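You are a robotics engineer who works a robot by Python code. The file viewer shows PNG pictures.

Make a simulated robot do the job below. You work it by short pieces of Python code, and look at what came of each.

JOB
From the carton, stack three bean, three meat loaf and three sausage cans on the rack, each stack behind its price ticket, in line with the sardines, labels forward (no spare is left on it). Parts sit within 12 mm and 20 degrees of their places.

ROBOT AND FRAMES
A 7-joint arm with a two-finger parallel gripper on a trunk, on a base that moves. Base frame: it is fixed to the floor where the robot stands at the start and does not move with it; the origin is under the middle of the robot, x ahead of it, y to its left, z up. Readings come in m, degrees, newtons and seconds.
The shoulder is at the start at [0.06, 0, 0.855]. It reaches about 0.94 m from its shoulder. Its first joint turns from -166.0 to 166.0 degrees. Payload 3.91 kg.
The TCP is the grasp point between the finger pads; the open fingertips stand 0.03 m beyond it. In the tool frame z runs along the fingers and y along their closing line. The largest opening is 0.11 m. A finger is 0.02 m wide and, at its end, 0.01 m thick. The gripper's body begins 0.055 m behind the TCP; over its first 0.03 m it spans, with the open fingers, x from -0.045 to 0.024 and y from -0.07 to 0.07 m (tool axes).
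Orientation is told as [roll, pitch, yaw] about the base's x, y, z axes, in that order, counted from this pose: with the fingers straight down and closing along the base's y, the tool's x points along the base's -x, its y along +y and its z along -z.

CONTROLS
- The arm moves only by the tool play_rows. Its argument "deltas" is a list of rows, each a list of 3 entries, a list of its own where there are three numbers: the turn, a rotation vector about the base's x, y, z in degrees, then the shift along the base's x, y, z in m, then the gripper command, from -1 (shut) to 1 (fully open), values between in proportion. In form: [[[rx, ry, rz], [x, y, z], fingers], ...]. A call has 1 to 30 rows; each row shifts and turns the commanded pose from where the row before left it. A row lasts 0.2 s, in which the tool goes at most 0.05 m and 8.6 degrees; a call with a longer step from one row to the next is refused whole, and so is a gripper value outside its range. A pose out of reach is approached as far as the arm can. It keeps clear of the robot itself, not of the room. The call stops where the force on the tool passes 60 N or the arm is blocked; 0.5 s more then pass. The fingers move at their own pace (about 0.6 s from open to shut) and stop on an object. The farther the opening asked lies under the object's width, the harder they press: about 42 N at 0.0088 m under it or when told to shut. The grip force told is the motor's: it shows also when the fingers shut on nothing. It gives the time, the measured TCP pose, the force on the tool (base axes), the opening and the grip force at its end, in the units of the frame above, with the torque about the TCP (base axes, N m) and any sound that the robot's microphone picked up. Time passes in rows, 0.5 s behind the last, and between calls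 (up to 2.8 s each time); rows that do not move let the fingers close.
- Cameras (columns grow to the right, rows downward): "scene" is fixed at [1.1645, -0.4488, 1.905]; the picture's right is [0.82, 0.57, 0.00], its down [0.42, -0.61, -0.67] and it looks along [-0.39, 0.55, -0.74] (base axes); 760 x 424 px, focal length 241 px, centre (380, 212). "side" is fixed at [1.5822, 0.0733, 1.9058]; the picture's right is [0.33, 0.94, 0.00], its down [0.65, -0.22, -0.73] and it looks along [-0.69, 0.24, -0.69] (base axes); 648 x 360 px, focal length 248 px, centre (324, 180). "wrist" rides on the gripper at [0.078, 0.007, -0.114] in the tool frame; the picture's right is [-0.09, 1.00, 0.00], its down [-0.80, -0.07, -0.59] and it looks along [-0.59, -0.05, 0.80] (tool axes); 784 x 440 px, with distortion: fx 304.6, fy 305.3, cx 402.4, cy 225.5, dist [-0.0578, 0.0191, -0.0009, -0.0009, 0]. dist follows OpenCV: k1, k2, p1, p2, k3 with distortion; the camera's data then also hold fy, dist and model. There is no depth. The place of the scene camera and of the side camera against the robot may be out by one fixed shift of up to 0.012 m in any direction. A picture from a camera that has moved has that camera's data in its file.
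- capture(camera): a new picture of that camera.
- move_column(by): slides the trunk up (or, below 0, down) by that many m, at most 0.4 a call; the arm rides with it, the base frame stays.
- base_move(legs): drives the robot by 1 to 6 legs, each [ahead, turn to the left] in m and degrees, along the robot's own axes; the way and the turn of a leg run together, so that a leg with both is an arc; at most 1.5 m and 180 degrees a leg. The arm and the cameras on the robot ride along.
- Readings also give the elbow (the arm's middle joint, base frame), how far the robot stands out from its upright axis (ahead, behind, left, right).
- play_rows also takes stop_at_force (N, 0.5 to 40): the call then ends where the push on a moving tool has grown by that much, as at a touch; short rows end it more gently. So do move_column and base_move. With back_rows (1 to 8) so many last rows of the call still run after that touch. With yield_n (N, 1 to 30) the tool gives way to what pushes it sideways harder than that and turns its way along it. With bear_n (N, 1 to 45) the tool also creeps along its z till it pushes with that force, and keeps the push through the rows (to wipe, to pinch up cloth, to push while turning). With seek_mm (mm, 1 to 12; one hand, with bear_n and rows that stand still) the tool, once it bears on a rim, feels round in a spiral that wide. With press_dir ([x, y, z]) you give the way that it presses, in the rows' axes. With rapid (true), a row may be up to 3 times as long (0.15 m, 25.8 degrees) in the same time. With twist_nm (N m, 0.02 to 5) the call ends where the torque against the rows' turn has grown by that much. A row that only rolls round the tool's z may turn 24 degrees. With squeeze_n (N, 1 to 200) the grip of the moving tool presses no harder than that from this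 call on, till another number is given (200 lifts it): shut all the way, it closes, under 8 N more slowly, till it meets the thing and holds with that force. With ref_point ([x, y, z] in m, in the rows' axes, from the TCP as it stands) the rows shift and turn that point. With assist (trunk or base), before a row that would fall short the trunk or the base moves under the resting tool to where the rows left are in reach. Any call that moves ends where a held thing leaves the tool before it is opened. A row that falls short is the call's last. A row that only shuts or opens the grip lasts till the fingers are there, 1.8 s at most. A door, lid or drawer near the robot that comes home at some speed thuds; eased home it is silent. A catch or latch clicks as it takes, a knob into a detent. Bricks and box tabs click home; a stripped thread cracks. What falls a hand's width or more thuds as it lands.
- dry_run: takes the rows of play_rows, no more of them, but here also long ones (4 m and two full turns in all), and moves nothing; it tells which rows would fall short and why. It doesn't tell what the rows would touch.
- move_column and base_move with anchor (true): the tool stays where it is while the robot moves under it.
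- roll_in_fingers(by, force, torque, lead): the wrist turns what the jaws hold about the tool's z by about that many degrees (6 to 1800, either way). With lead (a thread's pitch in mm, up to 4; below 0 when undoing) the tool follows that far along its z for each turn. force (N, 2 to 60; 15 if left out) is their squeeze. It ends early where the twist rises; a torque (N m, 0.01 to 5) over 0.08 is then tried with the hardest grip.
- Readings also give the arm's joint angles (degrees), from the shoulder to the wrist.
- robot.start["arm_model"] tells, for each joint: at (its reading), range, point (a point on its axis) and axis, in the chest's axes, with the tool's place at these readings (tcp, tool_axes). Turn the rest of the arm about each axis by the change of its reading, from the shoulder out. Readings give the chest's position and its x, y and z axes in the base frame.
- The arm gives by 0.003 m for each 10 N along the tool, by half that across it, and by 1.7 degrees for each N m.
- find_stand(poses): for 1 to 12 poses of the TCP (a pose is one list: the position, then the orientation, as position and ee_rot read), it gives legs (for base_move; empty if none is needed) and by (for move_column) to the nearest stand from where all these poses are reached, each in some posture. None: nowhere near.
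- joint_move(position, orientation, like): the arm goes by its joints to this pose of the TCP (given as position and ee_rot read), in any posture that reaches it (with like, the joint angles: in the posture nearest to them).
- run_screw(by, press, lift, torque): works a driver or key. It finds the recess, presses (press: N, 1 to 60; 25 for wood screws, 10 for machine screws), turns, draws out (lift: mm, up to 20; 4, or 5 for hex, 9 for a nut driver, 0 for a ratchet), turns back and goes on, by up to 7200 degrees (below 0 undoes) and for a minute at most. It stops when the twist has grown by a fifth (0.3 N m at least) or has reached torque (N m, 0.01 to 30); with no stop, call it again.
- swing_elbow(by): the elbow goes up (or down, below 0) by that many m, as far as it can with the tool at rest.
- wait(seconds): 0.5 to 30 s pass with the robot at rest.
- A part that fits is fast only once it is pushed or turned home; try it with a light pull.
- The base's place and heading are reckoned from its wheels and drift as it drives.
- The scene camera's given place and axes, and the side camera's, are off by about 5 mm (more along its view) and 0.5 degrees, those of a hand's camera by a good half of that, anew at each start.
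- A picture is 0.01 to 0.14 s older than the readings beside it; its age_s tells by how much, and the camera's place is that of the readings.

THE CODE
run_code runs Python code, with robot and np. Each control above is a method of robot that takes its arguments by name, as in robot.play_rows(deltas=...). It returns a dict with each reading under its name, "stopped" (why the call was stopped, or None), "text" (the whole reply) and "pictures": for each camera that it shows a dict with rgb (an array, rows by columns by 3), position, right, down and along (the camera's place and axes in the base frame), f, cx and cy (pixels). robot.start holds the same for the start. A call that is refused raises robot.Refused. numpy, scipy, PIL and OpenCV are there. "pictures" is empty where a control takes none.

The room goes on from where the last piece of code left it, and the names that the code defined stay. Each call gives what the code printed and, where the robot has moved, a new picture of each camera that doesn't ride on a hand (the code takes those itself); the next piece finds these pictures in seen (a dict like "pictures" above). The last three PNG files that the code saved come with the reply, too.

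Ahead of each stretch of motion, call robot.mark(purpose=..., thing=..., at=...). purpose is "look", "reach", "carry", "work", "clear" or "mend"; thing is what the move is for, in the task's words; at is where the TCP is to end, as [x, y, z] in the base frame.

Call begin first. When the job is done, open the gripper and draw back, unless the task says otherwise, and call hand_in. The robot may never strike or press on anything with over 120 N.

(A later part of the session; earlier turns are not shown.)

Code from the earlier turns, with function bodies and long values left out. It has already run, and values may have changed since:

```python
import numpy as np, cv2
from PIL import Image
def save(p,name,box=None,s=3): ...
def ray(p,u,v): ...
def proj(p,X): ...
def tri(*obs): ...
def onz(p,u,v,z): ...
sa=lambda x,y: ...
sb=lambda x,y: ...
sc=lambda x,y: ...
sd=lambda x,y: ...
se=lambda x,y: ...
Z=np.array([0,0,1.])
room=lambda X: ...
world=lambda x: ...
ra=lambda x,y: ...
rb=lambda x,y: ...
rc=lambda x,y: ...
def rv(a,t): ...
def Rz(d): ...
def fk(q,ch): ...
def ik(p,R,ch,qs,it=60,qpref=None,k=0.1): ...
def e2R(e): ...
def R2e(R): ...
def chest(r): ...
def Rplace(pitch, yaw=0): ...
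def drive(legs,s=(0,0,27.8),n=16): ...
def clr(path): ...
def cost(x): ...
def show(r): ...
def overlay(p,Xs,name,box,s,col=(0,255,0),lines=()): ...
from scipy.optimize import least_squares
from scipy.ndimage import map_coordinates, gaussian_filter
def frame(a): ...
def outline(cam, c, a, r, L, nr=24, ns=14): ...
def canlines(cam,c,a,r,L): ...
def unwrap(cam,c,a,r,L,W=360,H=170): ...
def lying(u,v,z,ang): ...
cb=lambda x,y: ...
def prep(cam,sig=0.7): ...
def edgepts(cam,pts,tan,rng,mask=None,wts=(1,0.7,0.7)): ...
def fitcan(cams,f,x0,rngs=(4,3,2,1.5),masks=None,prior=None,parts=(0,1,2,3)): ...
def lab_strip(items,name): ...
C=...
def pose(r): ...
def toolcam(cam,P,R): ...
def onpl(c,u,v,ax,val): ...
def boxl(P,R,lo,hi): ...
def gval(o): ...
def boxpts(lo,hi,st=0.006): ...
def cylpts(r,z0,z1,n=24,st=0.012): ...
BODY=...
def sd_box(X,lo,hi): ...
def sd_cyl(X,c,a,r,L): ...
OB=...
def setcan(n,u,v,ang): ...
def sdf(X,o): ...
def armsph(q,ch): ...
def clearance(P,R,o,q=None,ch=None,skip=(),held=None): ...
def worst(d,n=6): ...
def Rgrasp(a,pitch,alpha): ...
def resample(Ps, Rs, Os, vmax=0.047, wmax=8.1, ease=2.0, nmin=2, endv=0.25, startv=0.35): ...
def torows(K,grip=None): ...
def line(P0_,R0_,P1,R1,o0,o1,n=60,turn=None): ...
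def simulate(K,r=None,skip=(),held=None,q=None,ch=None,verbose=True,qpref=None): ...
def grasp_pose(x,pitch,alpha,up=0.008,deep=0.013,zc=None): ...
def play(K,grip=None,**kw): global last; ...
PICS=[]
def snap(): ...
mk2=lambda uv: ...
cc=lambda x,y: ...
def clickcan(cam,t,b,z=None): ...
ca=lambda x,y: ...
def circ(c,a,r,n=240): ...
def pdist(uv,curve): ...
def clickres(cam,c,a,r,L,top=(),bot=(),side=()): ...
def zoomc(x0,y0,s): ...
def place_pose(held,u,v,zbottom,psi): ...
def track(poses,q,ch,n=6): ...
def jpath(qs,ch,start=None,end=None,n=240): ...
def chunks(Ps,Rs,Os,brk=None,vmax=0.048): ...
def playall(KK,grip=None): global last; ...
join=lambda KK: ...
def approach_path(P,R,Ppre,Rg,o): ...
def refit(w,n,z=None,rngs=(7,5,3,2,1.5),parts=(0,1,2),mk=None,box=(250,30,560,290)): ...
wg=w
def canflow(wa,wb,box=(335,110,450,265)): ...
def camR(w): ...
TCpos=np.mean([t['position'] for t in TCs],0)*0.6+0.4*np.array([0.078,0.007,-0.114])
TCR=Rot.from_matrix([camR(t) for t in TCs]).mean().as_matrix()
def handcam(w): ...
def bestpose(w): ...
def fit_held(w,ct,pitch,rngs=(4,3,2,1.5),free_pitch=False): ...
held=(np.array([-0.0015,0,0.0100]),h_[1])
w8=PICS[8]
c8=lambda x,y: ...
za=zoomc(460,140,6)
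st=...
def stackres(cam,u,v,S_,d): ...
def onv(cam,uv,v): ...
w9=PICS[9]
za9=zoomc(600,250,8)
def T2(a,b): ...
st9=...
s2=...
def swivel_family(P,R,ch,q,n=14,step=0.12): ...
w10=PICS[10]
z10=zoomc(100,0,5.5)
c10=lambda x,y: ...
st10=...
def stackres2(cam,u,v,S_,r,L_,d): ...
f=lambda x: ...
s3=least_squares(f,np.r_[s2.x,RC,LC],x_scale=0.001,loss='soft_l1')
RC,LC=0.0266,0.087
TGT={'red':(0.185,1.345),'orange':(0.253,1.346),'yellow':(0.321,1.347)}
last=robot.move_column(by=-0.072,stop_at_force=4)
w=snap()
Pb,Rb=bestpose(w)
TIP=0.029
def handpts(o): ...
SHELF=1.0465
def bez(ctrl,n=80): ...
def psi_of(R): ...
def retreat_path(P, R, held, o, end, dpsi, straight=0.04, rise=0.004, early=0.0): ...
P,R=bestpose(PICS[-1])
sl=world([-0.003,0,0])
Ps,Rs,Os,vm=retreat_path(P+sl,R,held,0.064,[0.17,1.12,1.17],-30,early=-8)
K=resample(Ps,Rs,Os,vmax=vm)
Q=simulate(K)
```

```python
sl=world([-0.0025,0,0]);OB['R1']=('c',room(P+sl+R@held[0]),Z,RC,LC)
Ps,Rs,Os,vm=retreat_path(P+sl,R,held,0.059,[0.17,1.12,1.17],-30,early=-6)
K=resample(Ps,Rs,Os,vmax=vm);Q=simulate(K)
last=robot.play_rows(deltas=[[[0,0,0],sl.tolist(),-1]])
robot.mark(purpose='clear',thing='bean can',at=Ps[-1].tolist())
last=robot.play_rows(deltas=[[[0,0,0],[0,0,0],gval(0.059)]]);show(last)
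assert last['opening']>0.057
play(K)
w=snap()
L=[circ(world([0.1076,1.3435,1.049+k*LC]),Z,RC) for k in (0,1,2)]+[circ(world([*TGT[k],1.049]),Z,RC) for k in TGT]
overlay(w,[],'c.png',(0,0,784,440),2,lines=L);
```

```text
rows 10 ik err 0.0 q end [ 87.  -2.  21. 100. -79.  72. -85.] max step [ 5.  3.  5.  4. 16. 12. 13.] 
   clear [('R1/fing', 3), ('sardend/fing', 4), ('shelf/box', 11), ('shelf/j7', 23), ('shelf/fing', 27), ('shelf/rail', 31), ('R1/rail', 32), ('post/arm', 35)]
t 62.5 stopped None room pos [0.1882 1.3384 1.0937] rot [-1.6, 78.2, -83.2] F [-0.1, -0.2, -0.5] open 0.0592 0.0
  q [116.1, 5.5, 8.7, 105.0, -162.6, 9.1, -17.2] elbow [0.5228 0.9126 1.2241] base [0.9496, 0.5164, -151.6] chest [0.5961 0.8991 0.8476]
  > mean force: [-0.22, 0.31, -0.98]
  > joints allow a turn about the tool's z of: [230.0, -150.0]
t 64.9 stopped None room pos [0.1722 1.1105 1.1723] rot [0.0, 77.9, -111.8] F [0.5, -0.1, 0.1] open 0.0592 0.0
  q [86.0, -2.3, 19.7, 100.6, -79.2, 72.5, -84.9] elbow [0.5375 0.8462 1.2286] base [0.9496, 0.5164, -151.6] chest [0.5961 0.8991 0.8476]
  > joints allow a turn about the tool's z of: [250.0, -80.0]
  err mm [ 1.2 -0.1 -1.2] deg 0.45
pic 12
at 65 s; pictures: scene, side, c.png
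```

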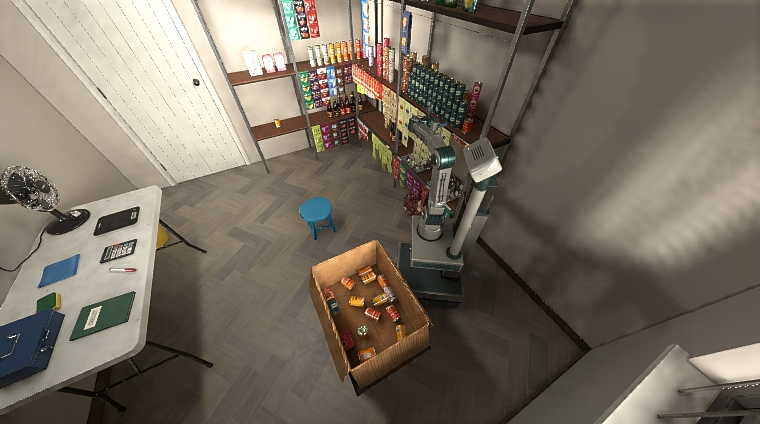

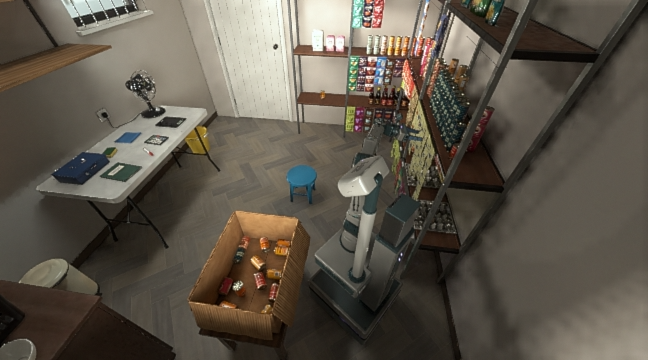

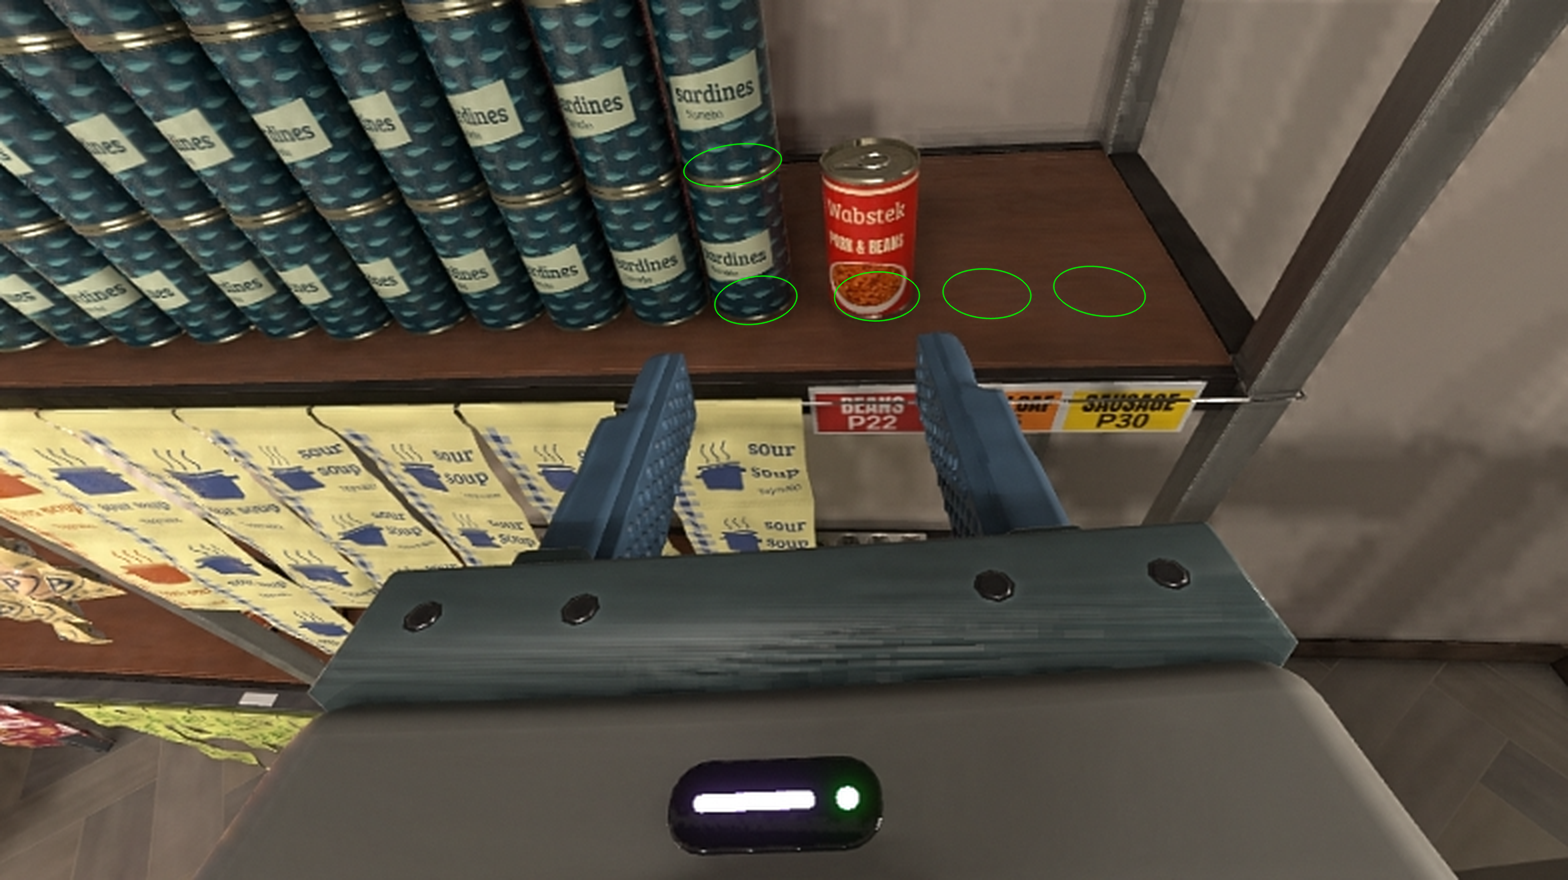

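```python
w12=PICS[12]
def fit_stand(w,u,v,zb,n=1,rngs=(4,3,2,1.5),parts=(0,1,2,3),mk=None,freez=0.0005):
    x,e=fitcan([w],lambda x:(world([x[0],x[1],x[2]+n*LC/2]),Z,RC,n*LC),[u,v,zb],prior=np.array([.005,.005,freez]),rngs=rngs,parts=parts,masks=[mk] if mk else None)
    return x,e
x,e=fit_stand(w12,0.182,1.346,1.048,freez=0.003);print(x,e)
L=canlines(w12,world([x[0],x[1],x[2]+LC/2]),Z,RC,LC)
overlay(w12,[],'a.png',(330,50,620,230),5.4,lines=L)
lab_strip([('R1',w12,world([x[0],x[1],x[2]+LC/2]),Z)],'b.png')
```

```text
[0.1815 1.364  1.0408] 0.6331434262324718
at 65 s; pictures: a.png, b.png
```

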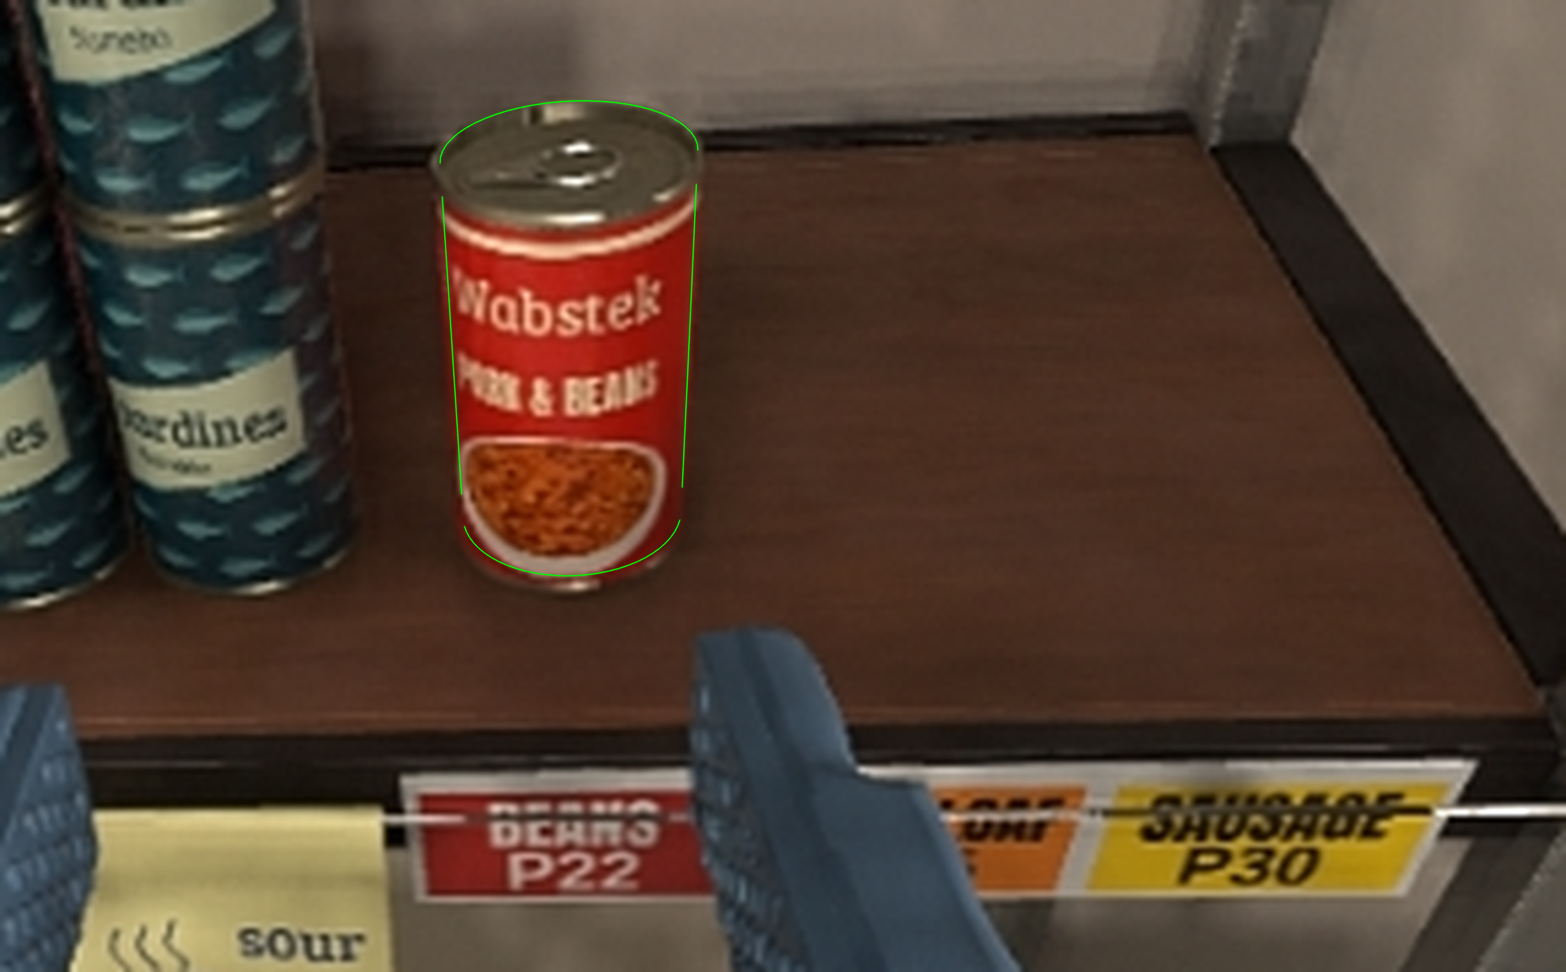

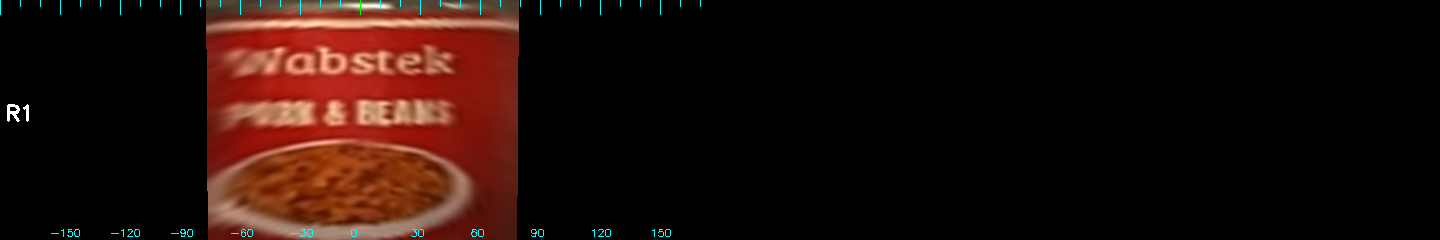

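```python
z12=zoomc(330,50,5.4)
kR=dict(top=z12([(433,165),(480,117),(570,101),(660,113),(703,152)]),bot=z12([(490,575),(570,592),(650,572)]),side=z12([(440,230),(450,400),(459,520),(699,230),(690,400),(683,520)]))
s_=least_squares(lambda x:clickres(w12,world([x[0],x[1],x[2]+LC/2]),Z,RC,LC,**kR),[0.182,1.346,1.048],x_scale=0.001);print('R1 free z',s_.x,np.std(s_.fun))
s_=least_squares(lambda x:clickres(w12,world([x[0],x[1],1.049+LC/2]),Z,RC,LC,**kR),[0.182,1.346],x_scale=0.001);print('R1',s_.x,np.std(s_.fun))
d=dict(s0=z12([(165,576),(240,596),(325,568)]),s1=z12([(85,212),(170,227),(280,200)]),side=z12([(318,100),(338,350),(353,500),(40,100),(95,330),(128,500)]))
s_=least_squares(lambda x:stackres2(w12,x[0],x[1],1.049,RC,LC,d),[0.107,1.343],x_scale=0.001);print('sard0',s_.x,np.std(s_.fun))
for p in [(665,325),(585,330),(505,331),(430,334),(352,340),(282,342)]:
    X=onz(w12,p[0]/2-.25,p[1]/2-.25,1.049);print(room(X).round(4),end=' ')
print()
for n,p in [('red L',(419,793)),('red BL',(426,898)),('or R',(1087,786)),('or BR',(1055,890)),('y L',(1120,786)),('y BL',(1085,890)),('y R',(1440,785)),('y BR',(1395,891))]: print(n,onv(w12,z12([p])[0],1.262).round(4))
print('tri y R',room(tri((w8,*za([(935,412)])[0]),(w9,*za9([(392,420)])[0]),(w12,*z12([(1440,785)])[0]))[0]))
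print('board edge',room(onz(w12,*z12([(300,730)])[0],1.049)),room(onz(w12,*z12([(1500,712)])[0],1.049)))
```

```text
R1 free z [0.1817 1.349  1.0468] 0.22840856372131646
R1 [0.1818 1.3453] 0.3760966913693277
sard0 [0.1056 1.3472] 0.6526749087506619
[0.0536 1.3176 1.049 ] [0.0012 1.3143 1.049 ] [-0.055   1.3153  1.049 ] [-0.1094  1.3141  1.049 ] [-0.1666  1.3098  1.049 ] [-0.2223  1.3094  1.049 ] 
red L [0.1519 1.262  1.0422]
red BL [0.1511 1.262  1.0108]
or R [0.2843 1.262  1.044 ]
or BR [0.2843 1.262  1.0142]
y L [0.2906 1.262  1.044 ]
y BL [0.2905 1.262  1.0143]
y R [0.3514 1.262  1.0443]
y BR [0.3534 1.262  1.0145]
tri y R [0.3543 1.2651 1.0414]
board edge [0.1264 1.274  1.049 ] [0.3663 1.278  1.049 ]
at 65 s; pictures: none, as the robot has not moved
```

```python
TGT={'red':(0.1818,1.346),'orange':(0.2535,1.3465),'yellow':(0.3255,1.3475)}
OB['R1']=('c',np.array([*TGT['red'],SHELF+LC/2]),Z,RC,LC)
ZC=0.4805;FLOOR=ZC-RC;OB['floor']=('b',(0.43,0.09,0.3),(1.08,0.545,FLOOR));OB['w+v']=('b',(0.48,0.507,0.45),(1.02,0.59,0.735))
C.pop('red3',None)
for n,x in C.items():setcan(n,*x)
def q_now():
    P,R=pose(last);return ik(P,R,chest(last),np.radians(last['joint angles']))[0]
def q_down(P,R,ch,j7=None,j3=0):
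    sh=ch[0]+ch[1]@[0.06,0,0];d=ch[1].T@(P-0.205*R[:,2]-sh);az=np.arctan2(d[1],d[0]);x=ch[1].T@(-R[:,0])
    a7=(az-np.arctan2(x[1],x[0])+np.pi)%(2*np.pi)-np.pi
    q,e=ik(P,R,ch,np.array([-az,1.1,np.radians(j3),1.5,0,0.5,a7 if j7 is None else j7]));assert e<1e-3,(e,np.degrees(q));return q
def plan_reach(Pg,Rg,o,back=0.035,over=None,zover=0.83,via=(),j3=0):
    ch=chest(last);P,R=pose(last);Ppre=Pg-Rg[:,2]*back
    qpre=q_down(Ppre,Rg,ch,j3=j3)
    g=room(Pg);over=np.array([g[0]-0.07,min(g[1],0.36)-0.02,zover]) if over is None else np.array(over)
    mid=Ppre-Rg[:,2]*0.075
    ups=track([(mid,Rg),(world(over),Rg)],qpre,ch)
    Ps,Rs,t=jpath([q_now()]+list(via)+ups[::-1]+[qpre],ch,(P,R),(Ppre,Rg))
    Os=last['opening']+(o-last['opening'])*np.clip(t*3,0,1)
    dist=np.r_[np.cumsum(np.linalg.norm(np.diff(Ps,axis=0),axis=1)[::-1])[::-1],0]
    vm=np.interp(dist,[0,0.1],[0.03,0.048])
    KK=chunks(Ps,Rs,Os,brk=int(np.argmax(Ps[:,2]<zover+0.02)),vmax=vm);print([len(k)-1 for k in KK])
    Q=simulate(join(KK));K2=resample(*line(Ppre,Rg,Pg,Rg,o,o));Q2=simulate(K2,q=np.radians(Q[-1]))
    return KK,Q
Pg,Rg=grasp_pose(C['red2'],14,5,up=0.003,deep=0.009)
KK,Q=plan_reach(Pg,Rg,0.066)
for k,q in list(zip(join(KK),Q))[::3]:print(room(k[0]).round(3),room(k[1][:,2]).round(2),q.round())
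```

```text
[30, 11]
rows 41 ik err 0.0 q end [-47.  67.  38.  92. -56.  57. 164.] max step [5. 3. 3. 2. 3. 4. 9.] 
   clear [('w+u/cam', 8), ('w+v/rail', 8), ('red2/fing', 9), ('w+v/arm', 12), ('w+v/fing', 21), ('w+v/j7', 33), ('floor/fing', 35), ('red1/fing', 37)]
rows 3 ik err 0.0 q end [-47.  70.  36.  92. -59.  54. 165.] max step [0. 2. 1. 0. 1. 1. 1.] 
   clear [('floor/fing', 1), ('w+v/rail', 6), ('red2/fing', 6), ('w+v/arm', 9), ('w+v/fing', 18), ('w+u/cam', 25), ('red2/rail', 30), ('w+v/j7', 31)]
[0.172 1.11  1.172] [-0.1   0.97 -0.21] [ 86.  -2.  20. 101. -79.  72. -85.]
[0.139 1.054 1.164] [-0.19  0.93 -0.3 ] [ 82.  -1.  24.  97. -73.  75. -71.]
[0.103 0.952 1.148] [-0.31  0.84 -0.44] [ 75.   2.  30.  92. -65.  80. -49.]
[0.092 0.822 1.13 ] [-0.41  0.7  -0.59] [ 66.   6.  38.  86. -58.  87. -23.]
[0.119 0.682 1.11 ] [-0.46  0.53 -0.71] [ 54.  11.  45.  81. -52.  93.   4.]
[0.183 0.556 1.088] [-0.46  0.37 -0.81] [ 41.  17.  49.  77. -48.  98.  30.]
[0.277 0.451 1.063] [-0.43  0.24 -0.87] [ 26.  22.  52.  74. -45. 101.  54.]
[0.394 0.374 1.03 ] [-0.37  0.15 -0.92] [ 11.  27.  54.  72. -43. 102.  77.]
[0.523 0.328 0.986] [-0.32  0.1  -0.94] [ -4.  32.  54.  72. -41. 100.  99.]
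[0.652 0.316 0.925] [-0.27  0.08 -0.96] [-18.  38.  53.  74. -40.  95. 118.]
[0.743 0.329 0.862] [-0.25  0.07 -0.97] [-28.  43.  52.  77. -41.  90. 131.]
[0.815 0.358 0.788] [-0.24  0.07 -0.97] [-35.  48.  50.  81. -42.  83. 143.]
[0.871 0.41  0.674] [-0.25  0.07 -0.97] [-43.  55.  46.  88. -47.  71. 155.]
[0.867 0.438 0.553] [-0.25  0.07 -0.97] [-47.  65.  40.  92. -54.  60. 163.]
at 65 s; pictures: none, as the robot has not moved
```

```python
Pg,Rg=grasp_pose(C['y1'],14,0,up=0.003,deep=0.008)
KK,Q=plan_reach(Pg,Rg,0.066,over=[0.60,0.285,0.82])
for k,q in list(zip(join(KK),Q))[::3]:print(room(k[0]).round(3),room(k[1][:,2]).round(2),q.round())
print(C['y1'])
```

```text
[25, 10]
rows 35 ik err 0.0 q end [ -16.   79.   49.   70.  -46.   62. -114.] max step [5. 4. 3. 1. 5. 4. 4.] 
   clear [('y1/fing', 8), ('w-v/cam', 12), ('floor/fing', 38), ('w-v/arm', 38), ('o1/fing', 41), ('w-u/arm', 48), ('w-v/rail', 52), ('w-v/j7', 55)]
rows 3 ik err 0.0 q end [ -17.   82.   47.   70.  -48.   59. -113.] max step [0. 1. 1. 0. 1. 1. 0.] 
   clear [('floor/fing', 4), ('y1/fing', 6), ('w-v/cam', 28), ('y1/rail', 29), ('w-u/arm', 32), ('o1/rail', 35), ('o1/fing', 38), ('y1/box', 43)]
[0.172 1.11  1.172] [-0.1   0.97 -0.21] [ 86.  -2.  20. 101. -79.  72. -85.]
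[0.134 1.024 1.144] [-0.22  0.9  -0.37] [ 80.  -1.  25.  99. -69.  75. -93.]
[0.113 0.893 1.107] [-0.33  0.75 -0.57] [  72.    1.   33.   96.  -56.   80. -102.]
[0.129 0.76  1.074] [-0.37  0.56 -0.74] [  65.    4.   41.   93.  -45.   85. -111.]
[0.18  0.634 1.045] [-0.33  0.38 -0.86] [  56.    9.   49.   90.  -37.   89. -116.]
[0.259 0.524 1.017] [-0.23  0.25 -0.94] [  46.   16.   57.   87.  -31.   93. -119.]
[0.359 0.434 0.986] [-0.1   0.18 -0.98] [  32.   25.   63.   84.  -28.   94. -120.]
[0.468 0.362 0.941] [ 0.03  0.17 -0.99] [  17.   36.   65.   80.  -28.   93. -120.]
[0.563 0.308 0.87 ] [ 0.12  0.19 -0.97] [   3.   47.   64.   76.  -31.   89. -119.]
[0.608 0.279 0.805] [ 0.14  0.2  -0.97] [  -4.   55.   61.   73.  -34.   84. -119.]
[0.649 0.252 0.676] [ 0.14  0.2  -0.97] [ -12.   67.   55.   70.  -40.   75. -117.]
[0.668 0.259 0.552] [ 0.14  0.2  -0.97] [ -16.   77.   50.   69.  -45.   65. -114.]
[   0.6799    0.2778 -124.3619]
at 65 s; pictures: none, as the robot has not moved
```

```python
def backdir(Rg):
    y=Rg[:,1];b=Z-y*(y@Z);return b/np.linalg.norm(b)
def plan_reach(Pg,Rg,o,back=0.035,over=None,zover=0.83,via=(),j3=0,midh=0.075,j7=None):
    ch=chest(last);P,R=pose(last);b=backdir(Rg);Ppre=Pg+b*back
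    qpre=q_down(Ppre,Rg,ch,j3=j3,j7=j7)
    g=room(Pg);over=np.array([g[0]-0.07,min(g[1],0.36),zover]) if over is None else np.array(over)
    ups=track([(Ppre+b*midh,Rg),(world(over),Rg)],qpre,ch)
    Ps,Rs,t=jpath([q_now()]+list(via)+ups[::-1]+[qpre],ch,(P,R),(Ppre,Rg))
    Os=last['opening']+(o-last['opening'])*np.clip((t-0.1)*6,0,1)
    dist=np.r_[np.cumsum(np.linalg.norm(np.diff(Ps,axis=0),axis=1)[::-1])[::-1],0]
    vm=np.interp(dist,[0,0.1],[0.03,0.048])
    KK=chunks(Ps,Rs,Os,brk=int(np.argmax(Ps[:,2]<over[2]+0.02)),vmax=vm);print([len(k)-1 for k in KK])
    Q=simulate(join(KK));K2=resample(*line(Ppre,Rg,Pg,Rg,o,o));Q2=simulate(K2,q=np.radians(Q[-1]))
    return KK,Q
KK,Q=plan_reach(Pg,Rg,0.066,over=[0.61,0.305,0.82])
robot.mark(purpose='reach',thing='sausage can',at=Pg.tolist())
playall(KK)
w=snap();x=refit(w,'y1');save(w,'a.png',None,2)
```

```text
[25, 10]
rows 35 ik err 0.0 q end [ -17.   78.   48.   72.  -45.   61. -113.] max step [5. 4. 3. 1. 5. 3. 4.] 
   clear [('y1/fing', 9), ('w-v/cam', 34), ('floor/fing', 39), ('o1/fing', 47), ('w-v/arm', 52), ('w-u/arm', 53), ('red1/fing', 53), ('y1/rail', 64)]
rows 3 ik err 0.0 q end [ -18.   82.   47.   70.  -47.   59. -114.] max step [1. 2. 1. 1. 1. 1. 0.] 
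   clear [('floor/fing', 4), ('y1/fing', 6), ('y1/rail', 29), ('w-u/arm', 33), ('o1/rail', 35), ('w-v/cam', 35), ('o1/fing', 38), ('y1/box', 43)]
t 72.9 stopped None room pos [0.6769 0.2713 0.5235] rot [-0.2, -13.8, 27.8] F [0.4, -0.8, 0.4] open 0.0663 0.1
  q [-15.9, 78.1, 49.2, 72.3, -46.9, 61.0, -112.1] elbow [0.473  0.485  0.9008] base [0.9496, 0.5164, -151.6] chest [0.5956 0.8989 0.8466]
  > joints allow a turn about the tool's z of: [340.0, -70.0]
  err mm [-0.2 -2.4  0.2] deg 0.29
pic 13
y1 was [   0.6799    0.2778 -124.3619] now [   0.6807    0.2798 -124.5507    0.4808] 0.25
at 73 s; pictures: scene, side, b.png, c.png, a.png
```

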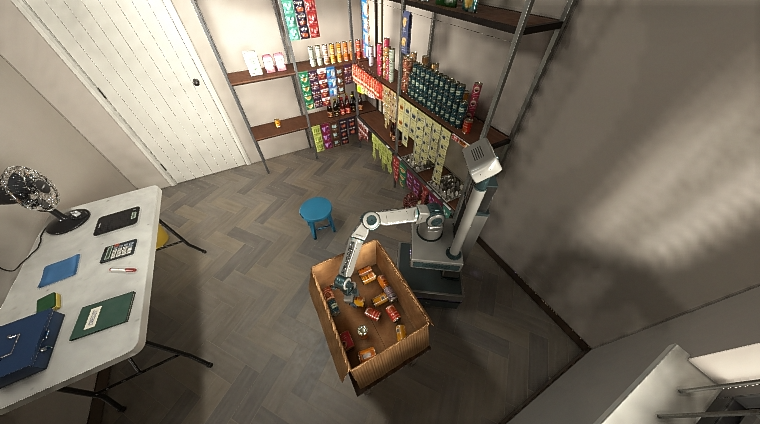

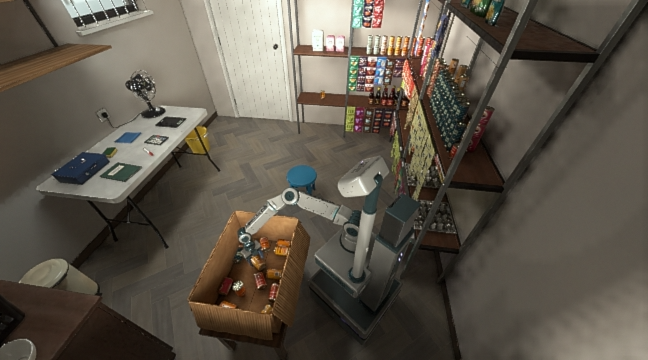

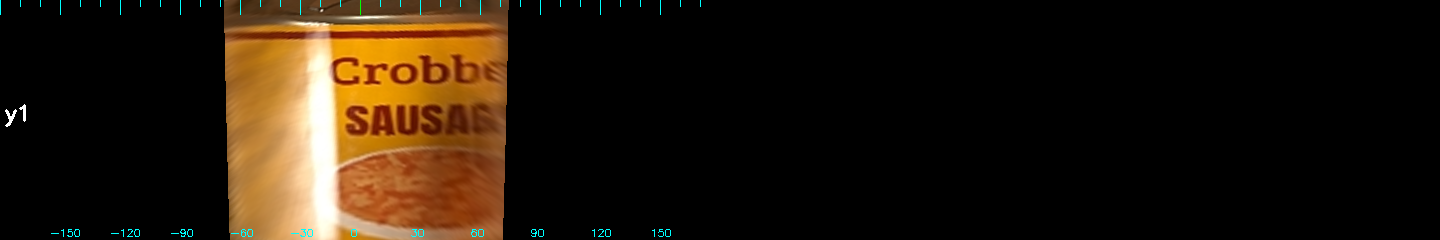

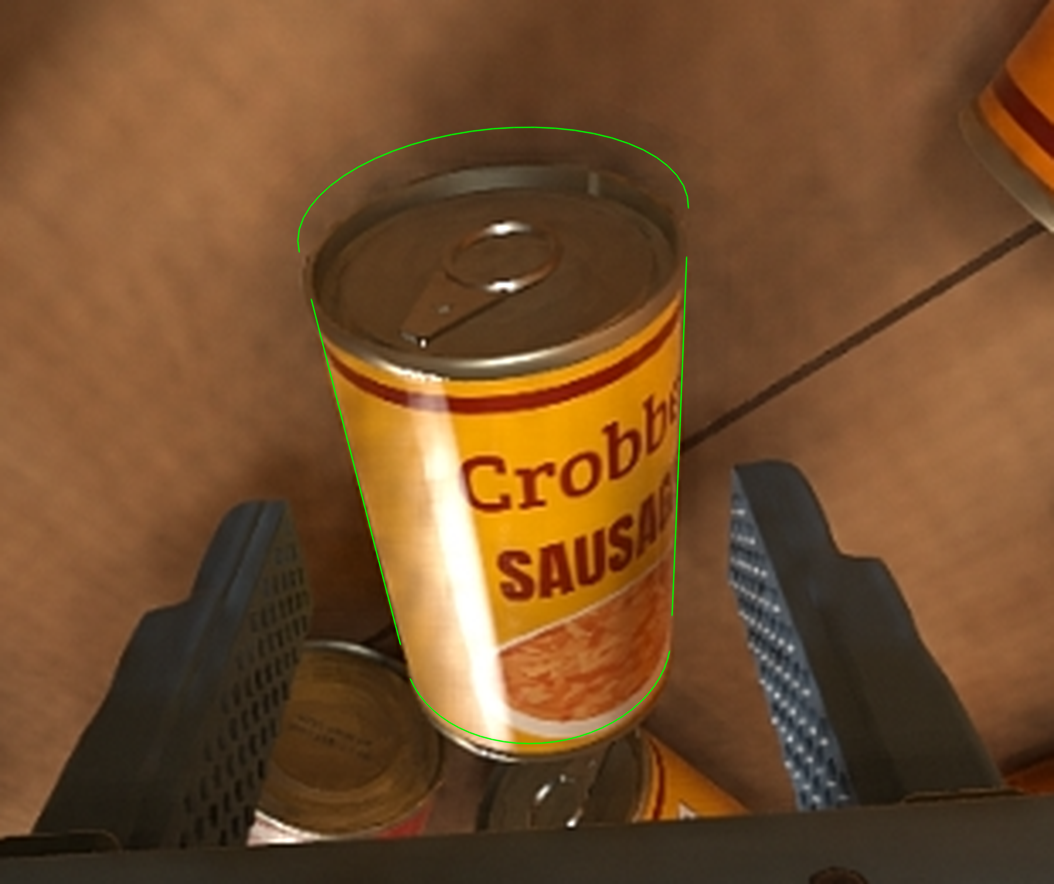

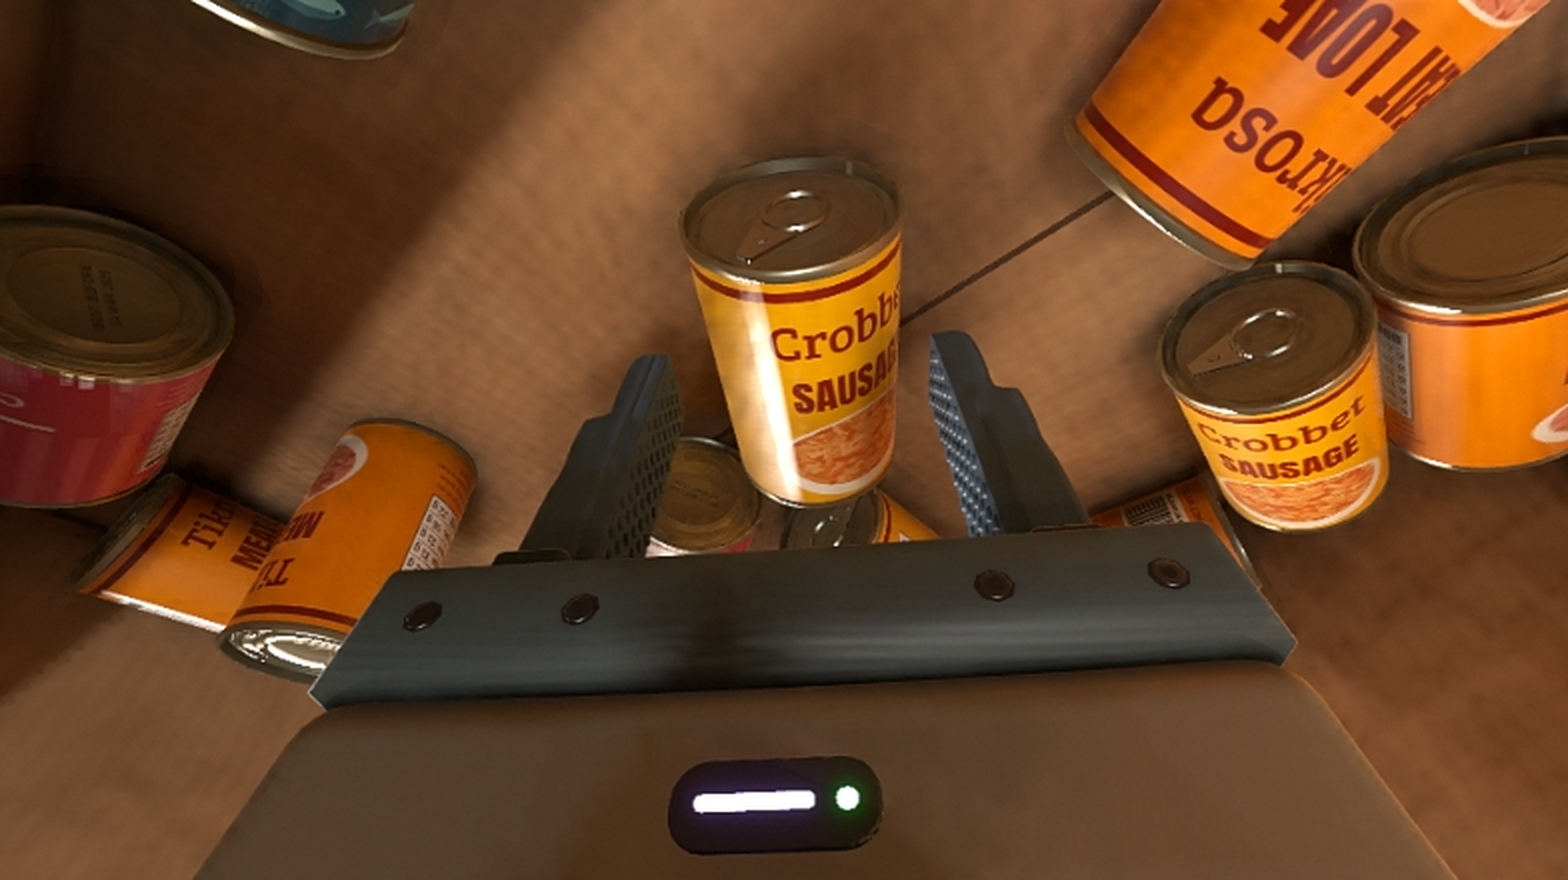

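```python
RB=0.0261;LT=0.0038
def outline(cam,c,a,r,L,nr=24,ns=14):
    a,e1,e2=frame(a);o=cam['position']-c;h=o@a;d=np.hypot(o@e1,o@e2);t0=np.arctan2(o@e2,o@e1);b=np.arccos(min(r/d,1))
    n=lambda t:np.outer(np.cos(t),e1)+np.outer(np.sin(t),e2)
    out=[]
    for s in (1,-1):
        l=np.linspace(-0.42,0.42,ns)*L
        out.append((c+r*n(np.full(ns,t0+s*b))+np.outer(l,a),np.tile(a,(ns,1))))
    for s in (1,-1):
        if s*h>L/2: t=t0+np.pi+np.linspace(-1,1,nr)*(np.pi-b)
        else: t=t0+np.linspace(-1,1,nr)*b*0.92
        out.append((c+(r+0.0005)*n(t)+s*L/2*a,n(t+np.pi/2)))
    t=t0+np.linspace(-1,1,nr)*b*0.75
    out.append((c+r*n(t)+(L/2-LT)*a,n(t+np.pi/2)))
    return out
def label_top(cam,c,a):
    # where along the axis the coloured label starts, against the model
    im,cs=unwrap(cam,c+a*(LC/2-LT),a,RB,0.03,W=360,H=121)
    lab=cv2.cvtColor(im.astype(np.float32)/255,cv2.COLOR_RGB2Lab);chroma=np.hypot(lab[...,1],lab[...,2])
    ok=cs[60]>0.75*cs[60].max();pr=gaussian_filter(np.median(chroma[:,ok],1),1.5)
    thr=(np.percentile(pr,15)+np.percentile(pr,85))/2
    g=np.gradient(pr);i=int(np.argmax((pr>thr)&(np.arange(121)>3)));j=max(i-6,0)+np.argmax(g[max(i-6,0):i+6])
    return -(j-60)*0.00025
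def refit(w,n,z=None,mk=None,box=(250,30,560,290),parts=(0,1,4),sides=(7,5,3,2)):
    mk=mk or (lambda uv:uv[:,1]<255);z=z or ZC
    f=lambda x:(*lying(x[0],x[1],z,x[2]),RB,LC)
    x,e=fitcan([w],f,C[n],prior=np.array([.004,.004,3]),rngs=sides,parts=(0,1),masks=[mk])
    c,a=f(x)[:2];x[:2]+=room(a)[:2]*label_top(w,c,a)
    x,e=fitcan([w],f,x,prior=np.array([.004,.004,3]),rngs=(1.5,1.5),parts=parts,masks=[mk]);print(n,'was',C[n],'now',x,round(e,2))
    c,a=f(x)[:2]
    im=overlay(w,[],None,box,3.2,lines=canlines(w,c,a,RB,LC));lab_strip([(n,w,c,a)],'b.png')
    st_=np.array(Image.open('b.png'))[:,:720];out=np.zeros((im.shape[0]+240,max(im.shape[1],720),3),np.uint8);out[:im.shape[0],:im.shape[1]]=im;out[im.shape[0]:,:720]=st_
    import os;os.remove('b.png');Image.fromarray(out).save('c.png')
    return x
def fit_held(w,ct,pitch,free_pitch=False,name='c.png'):
    hc=handcam(w);mk=[lambda uv:uv[:,1]<255]
    def f(x):
        p=np.radians(x[3]);return x[:3],np.array([np.cos(p),0,-np.sin(p)]),RB,LC
    x=np.array([ct[0],0,ct[2],pitch]);c,a=f(x)[:2];x[:3]+=a*label_top(hc,c,a)
    x,e=fitcan([hc],f,x,masks=mk,prior=np.array([.003,.002,.002,3 if free_pitch else 0.05]),rngs=(3,2,1.5,1.5),parts=(0,1,2,4))
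    print('held',x,'before',ct,round(e,2))
    c,a=f(x)[:2]
    if name:
        im=overlay(hc,[],None,(290,70,500,290),3.43,lines=canlines(hc,c,a,RB,LC))
        u_,cs=unwrap(hc,c,a,RB,LC,W=720,H=240);u_=np.roll(u_,360,1).copy()
        for d in range(-180,180,10): cv2.line(u_,((d+180)*2,0),((d+180)*2,14 if d%30==0 else 6),(0,255,255) if d else (0,255,0),1)
        for d in range(-150,180,30): cv2.putText(u_,str(d),((d+180)*2-10,236),0,0.35,(0,255,255),1)
        Image.fromarray(np.vstack([im[:,:720],u_])).save(name)
    return c,a
fit_held(PICS[10],np.array([-0.0015,0,0.010]),12,name='a.png')
fit_held(PICS[6],np.array([-0.0015,0,0.010]),12,name=None)
fit_held(PICS[2],np.array([-0.007,0,0.0167]),12,name=None)
x=refit(PICS[13],'y1')
```

```text
held [-0.0012 -0.0006  0.0084 11.9905] before [-0.0015  0.      0.01  ] 0.34
held [-0.0015 -0.0007  0.0088 11.983 ] before [-0.0015  0.      0.01  ] 0.43
held [-0.0071 -0.0005  0.0147 11.9909] before [-0.007   0.      0.0167] 0.43
y1 was [   0.6799    0.2778 -124.3619] now [   0.6839    0.2843 -124.3748] 0.39
at 73 s; pictures: a.png, c.png
```

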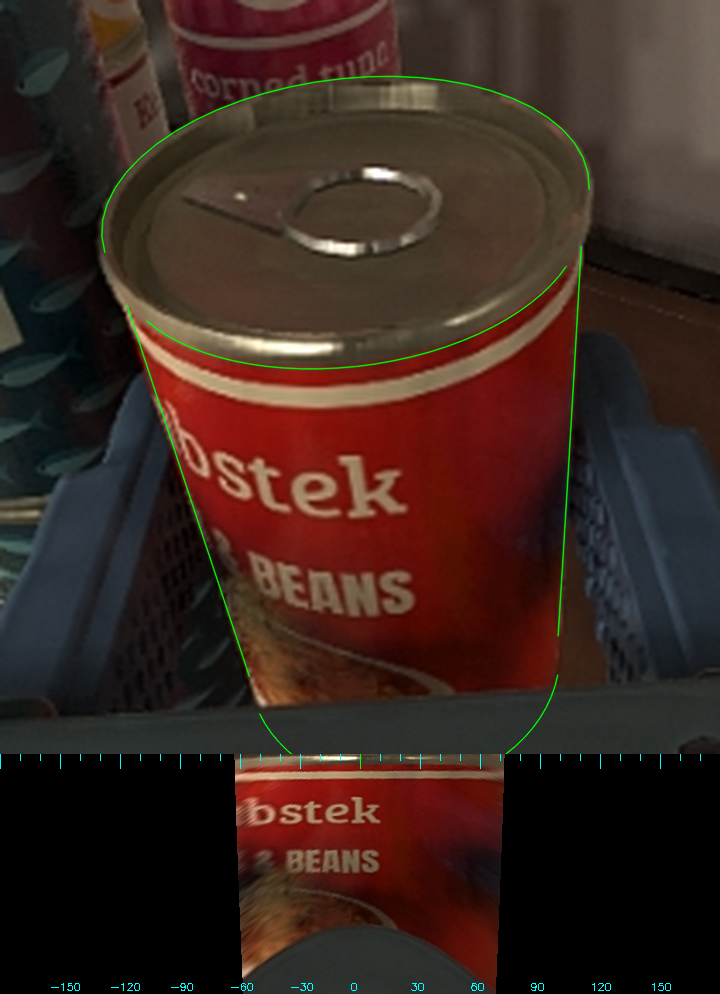

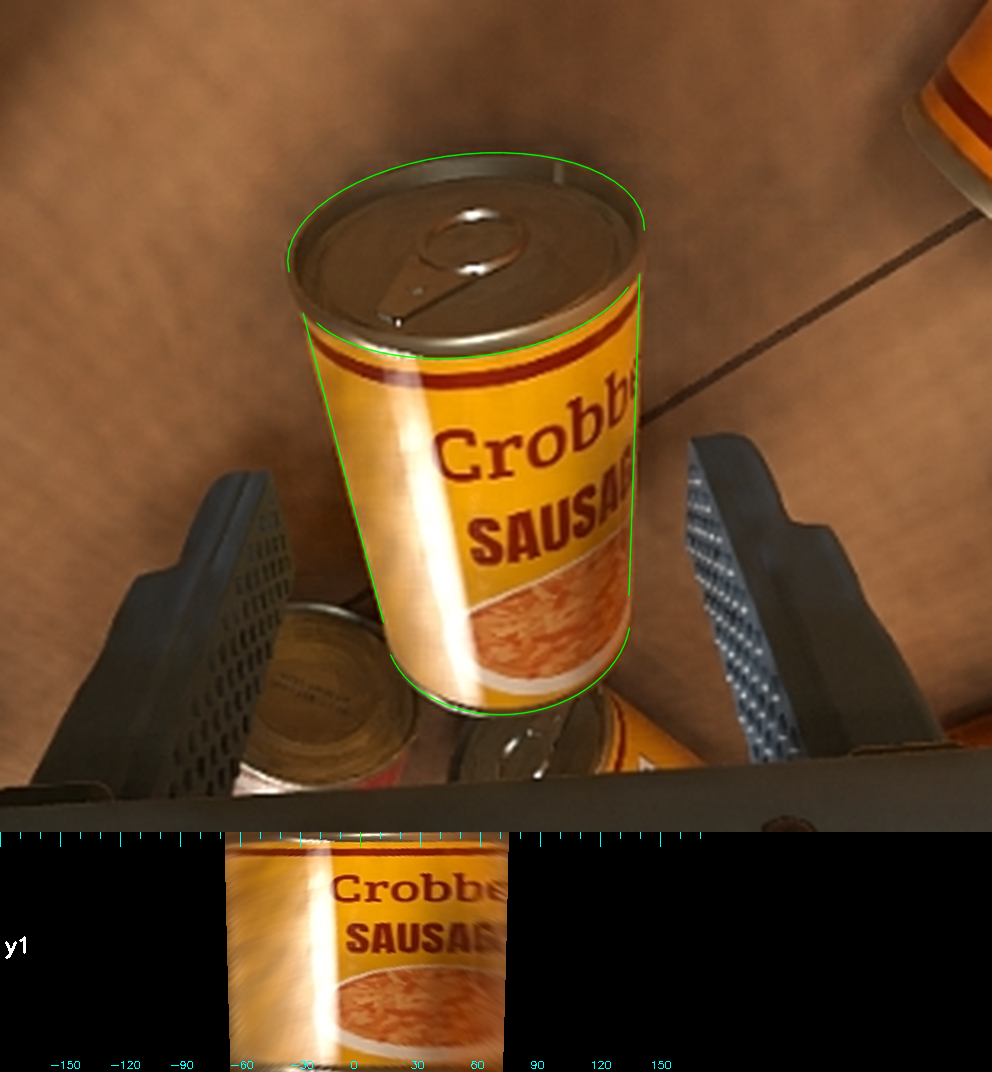

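```python
def campose(w):
    Rc=camR(w)@TCR.T;return w['position']-Rc@TCpos,Rc
def depth_fit(w,x):
    f=lambda y:(*lying(y[0],y[1],y[3],y[2]),RB,LC)
    y,e=fitcan([w],f,[*x,ZC+0.001],prior=np.array([.004,.004,3,.003]),rngs=(1.5,1.5),parts=(0,1,2,4),masks=[lambda uv:uv[:,1]<255]);print('free z',y,round(e,2));return y
y=depth_fit(PICS[13],x)
def do_grasp(n,x,zc,pitch,alpha,o,deep,up=0.003,check=True):
    global last,held,wg
    C[n]=np.array(x[:3]);setcan(n,*C[n])
    Pg,Rg=grasp_pose(C[n],pitch,alpha,up=up,deep=deep,zc=zc)
    P,R=campose(PICS[-1]);K=resample(*line(P,R,Pg,Rg,o,o),vmax=0.02);simulate(K)
    rows=torows(K)
    last=robot.play_rows(deltas=rows);show(last)
    assert not last['stopped'] and np.linalg.norm(last['ft_force'])<5
    last=robot.play_rows(deltas=[[[0,0,0],[0,0,0],-1]]);show(last)
    wg=snap();c,a=lying(*C[n][:2],zc,C[n][2]);P,R=campose(wg);at=wg['R'].T@a;at=(at+R.T@a)/2
    held=fit_held(wg,R.T@(c-P),np.degrees(np.arctan2(-at[2],at[0])))
    del OB[n]
ZG=0.482
do_grasp('y1',y[:3],(y[3]+ZG)/2,14,0,0.066,0.0065)
```

```text
free z [   0.6836    0.2841 -124.2419    0.4814] 0.37
rows 4 ik err 0.0 q end [ -17.   81.   48.   71.  -48.   58. -112.] max step [0. 1. 1. 0. 0. 1. 0.] 
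   clear [('floor/fing', 4), ('y1/fing', 6), ('y1/rail', 28), ('w-u/arm', 33), ('w-v/cam', 35), ('o1/rail', 36), ('y1/box', 43), ('o1/fing', 44)]
t 74.0 stopped None room pos [0.6822 0.2808 0.4861] rot [0.0, -14.2, 28.0] F [1.4, 0.2, -0.8] open 0.0663 0.1
  q [-17.1, 81.6, 47.6, 71.2, -47.8, 58.6, -112.2] elbow [0.4778 0.4768 0.8758] base [0.9496, 0.5164, -151.6] chest [0.5956 0.8988 0.8466]
  > joints allow a turn about the tool's z of: [340.0, -70.0]
t 75.0 stopped None room pos [0.6822 0.2805 0.4864] rot [0.0, -14.2, 27.9] F [-0.5, 0.3, 0.8] open 0.0518 41.8
  q [-17.1, 81.6, 47.6, 71.1, -47.7, 58.7, -112.1] elbow [0.4778 0.4768 0.8758] base [0.9496, 0.5164, -151.6] chest [0.5957 0.899  0.8466]
  > mean force: [-0.16, 0.13, 0.26]
  > joints allow a turn about the tool's z of: [340.0, -70.0]
pic 14
held [-0.0031 -0.0003  0.0073 14.1852] before [-0.0028  0.001   0.0053] 0.47
at 75 s; pictures: scene, side, c.png
```

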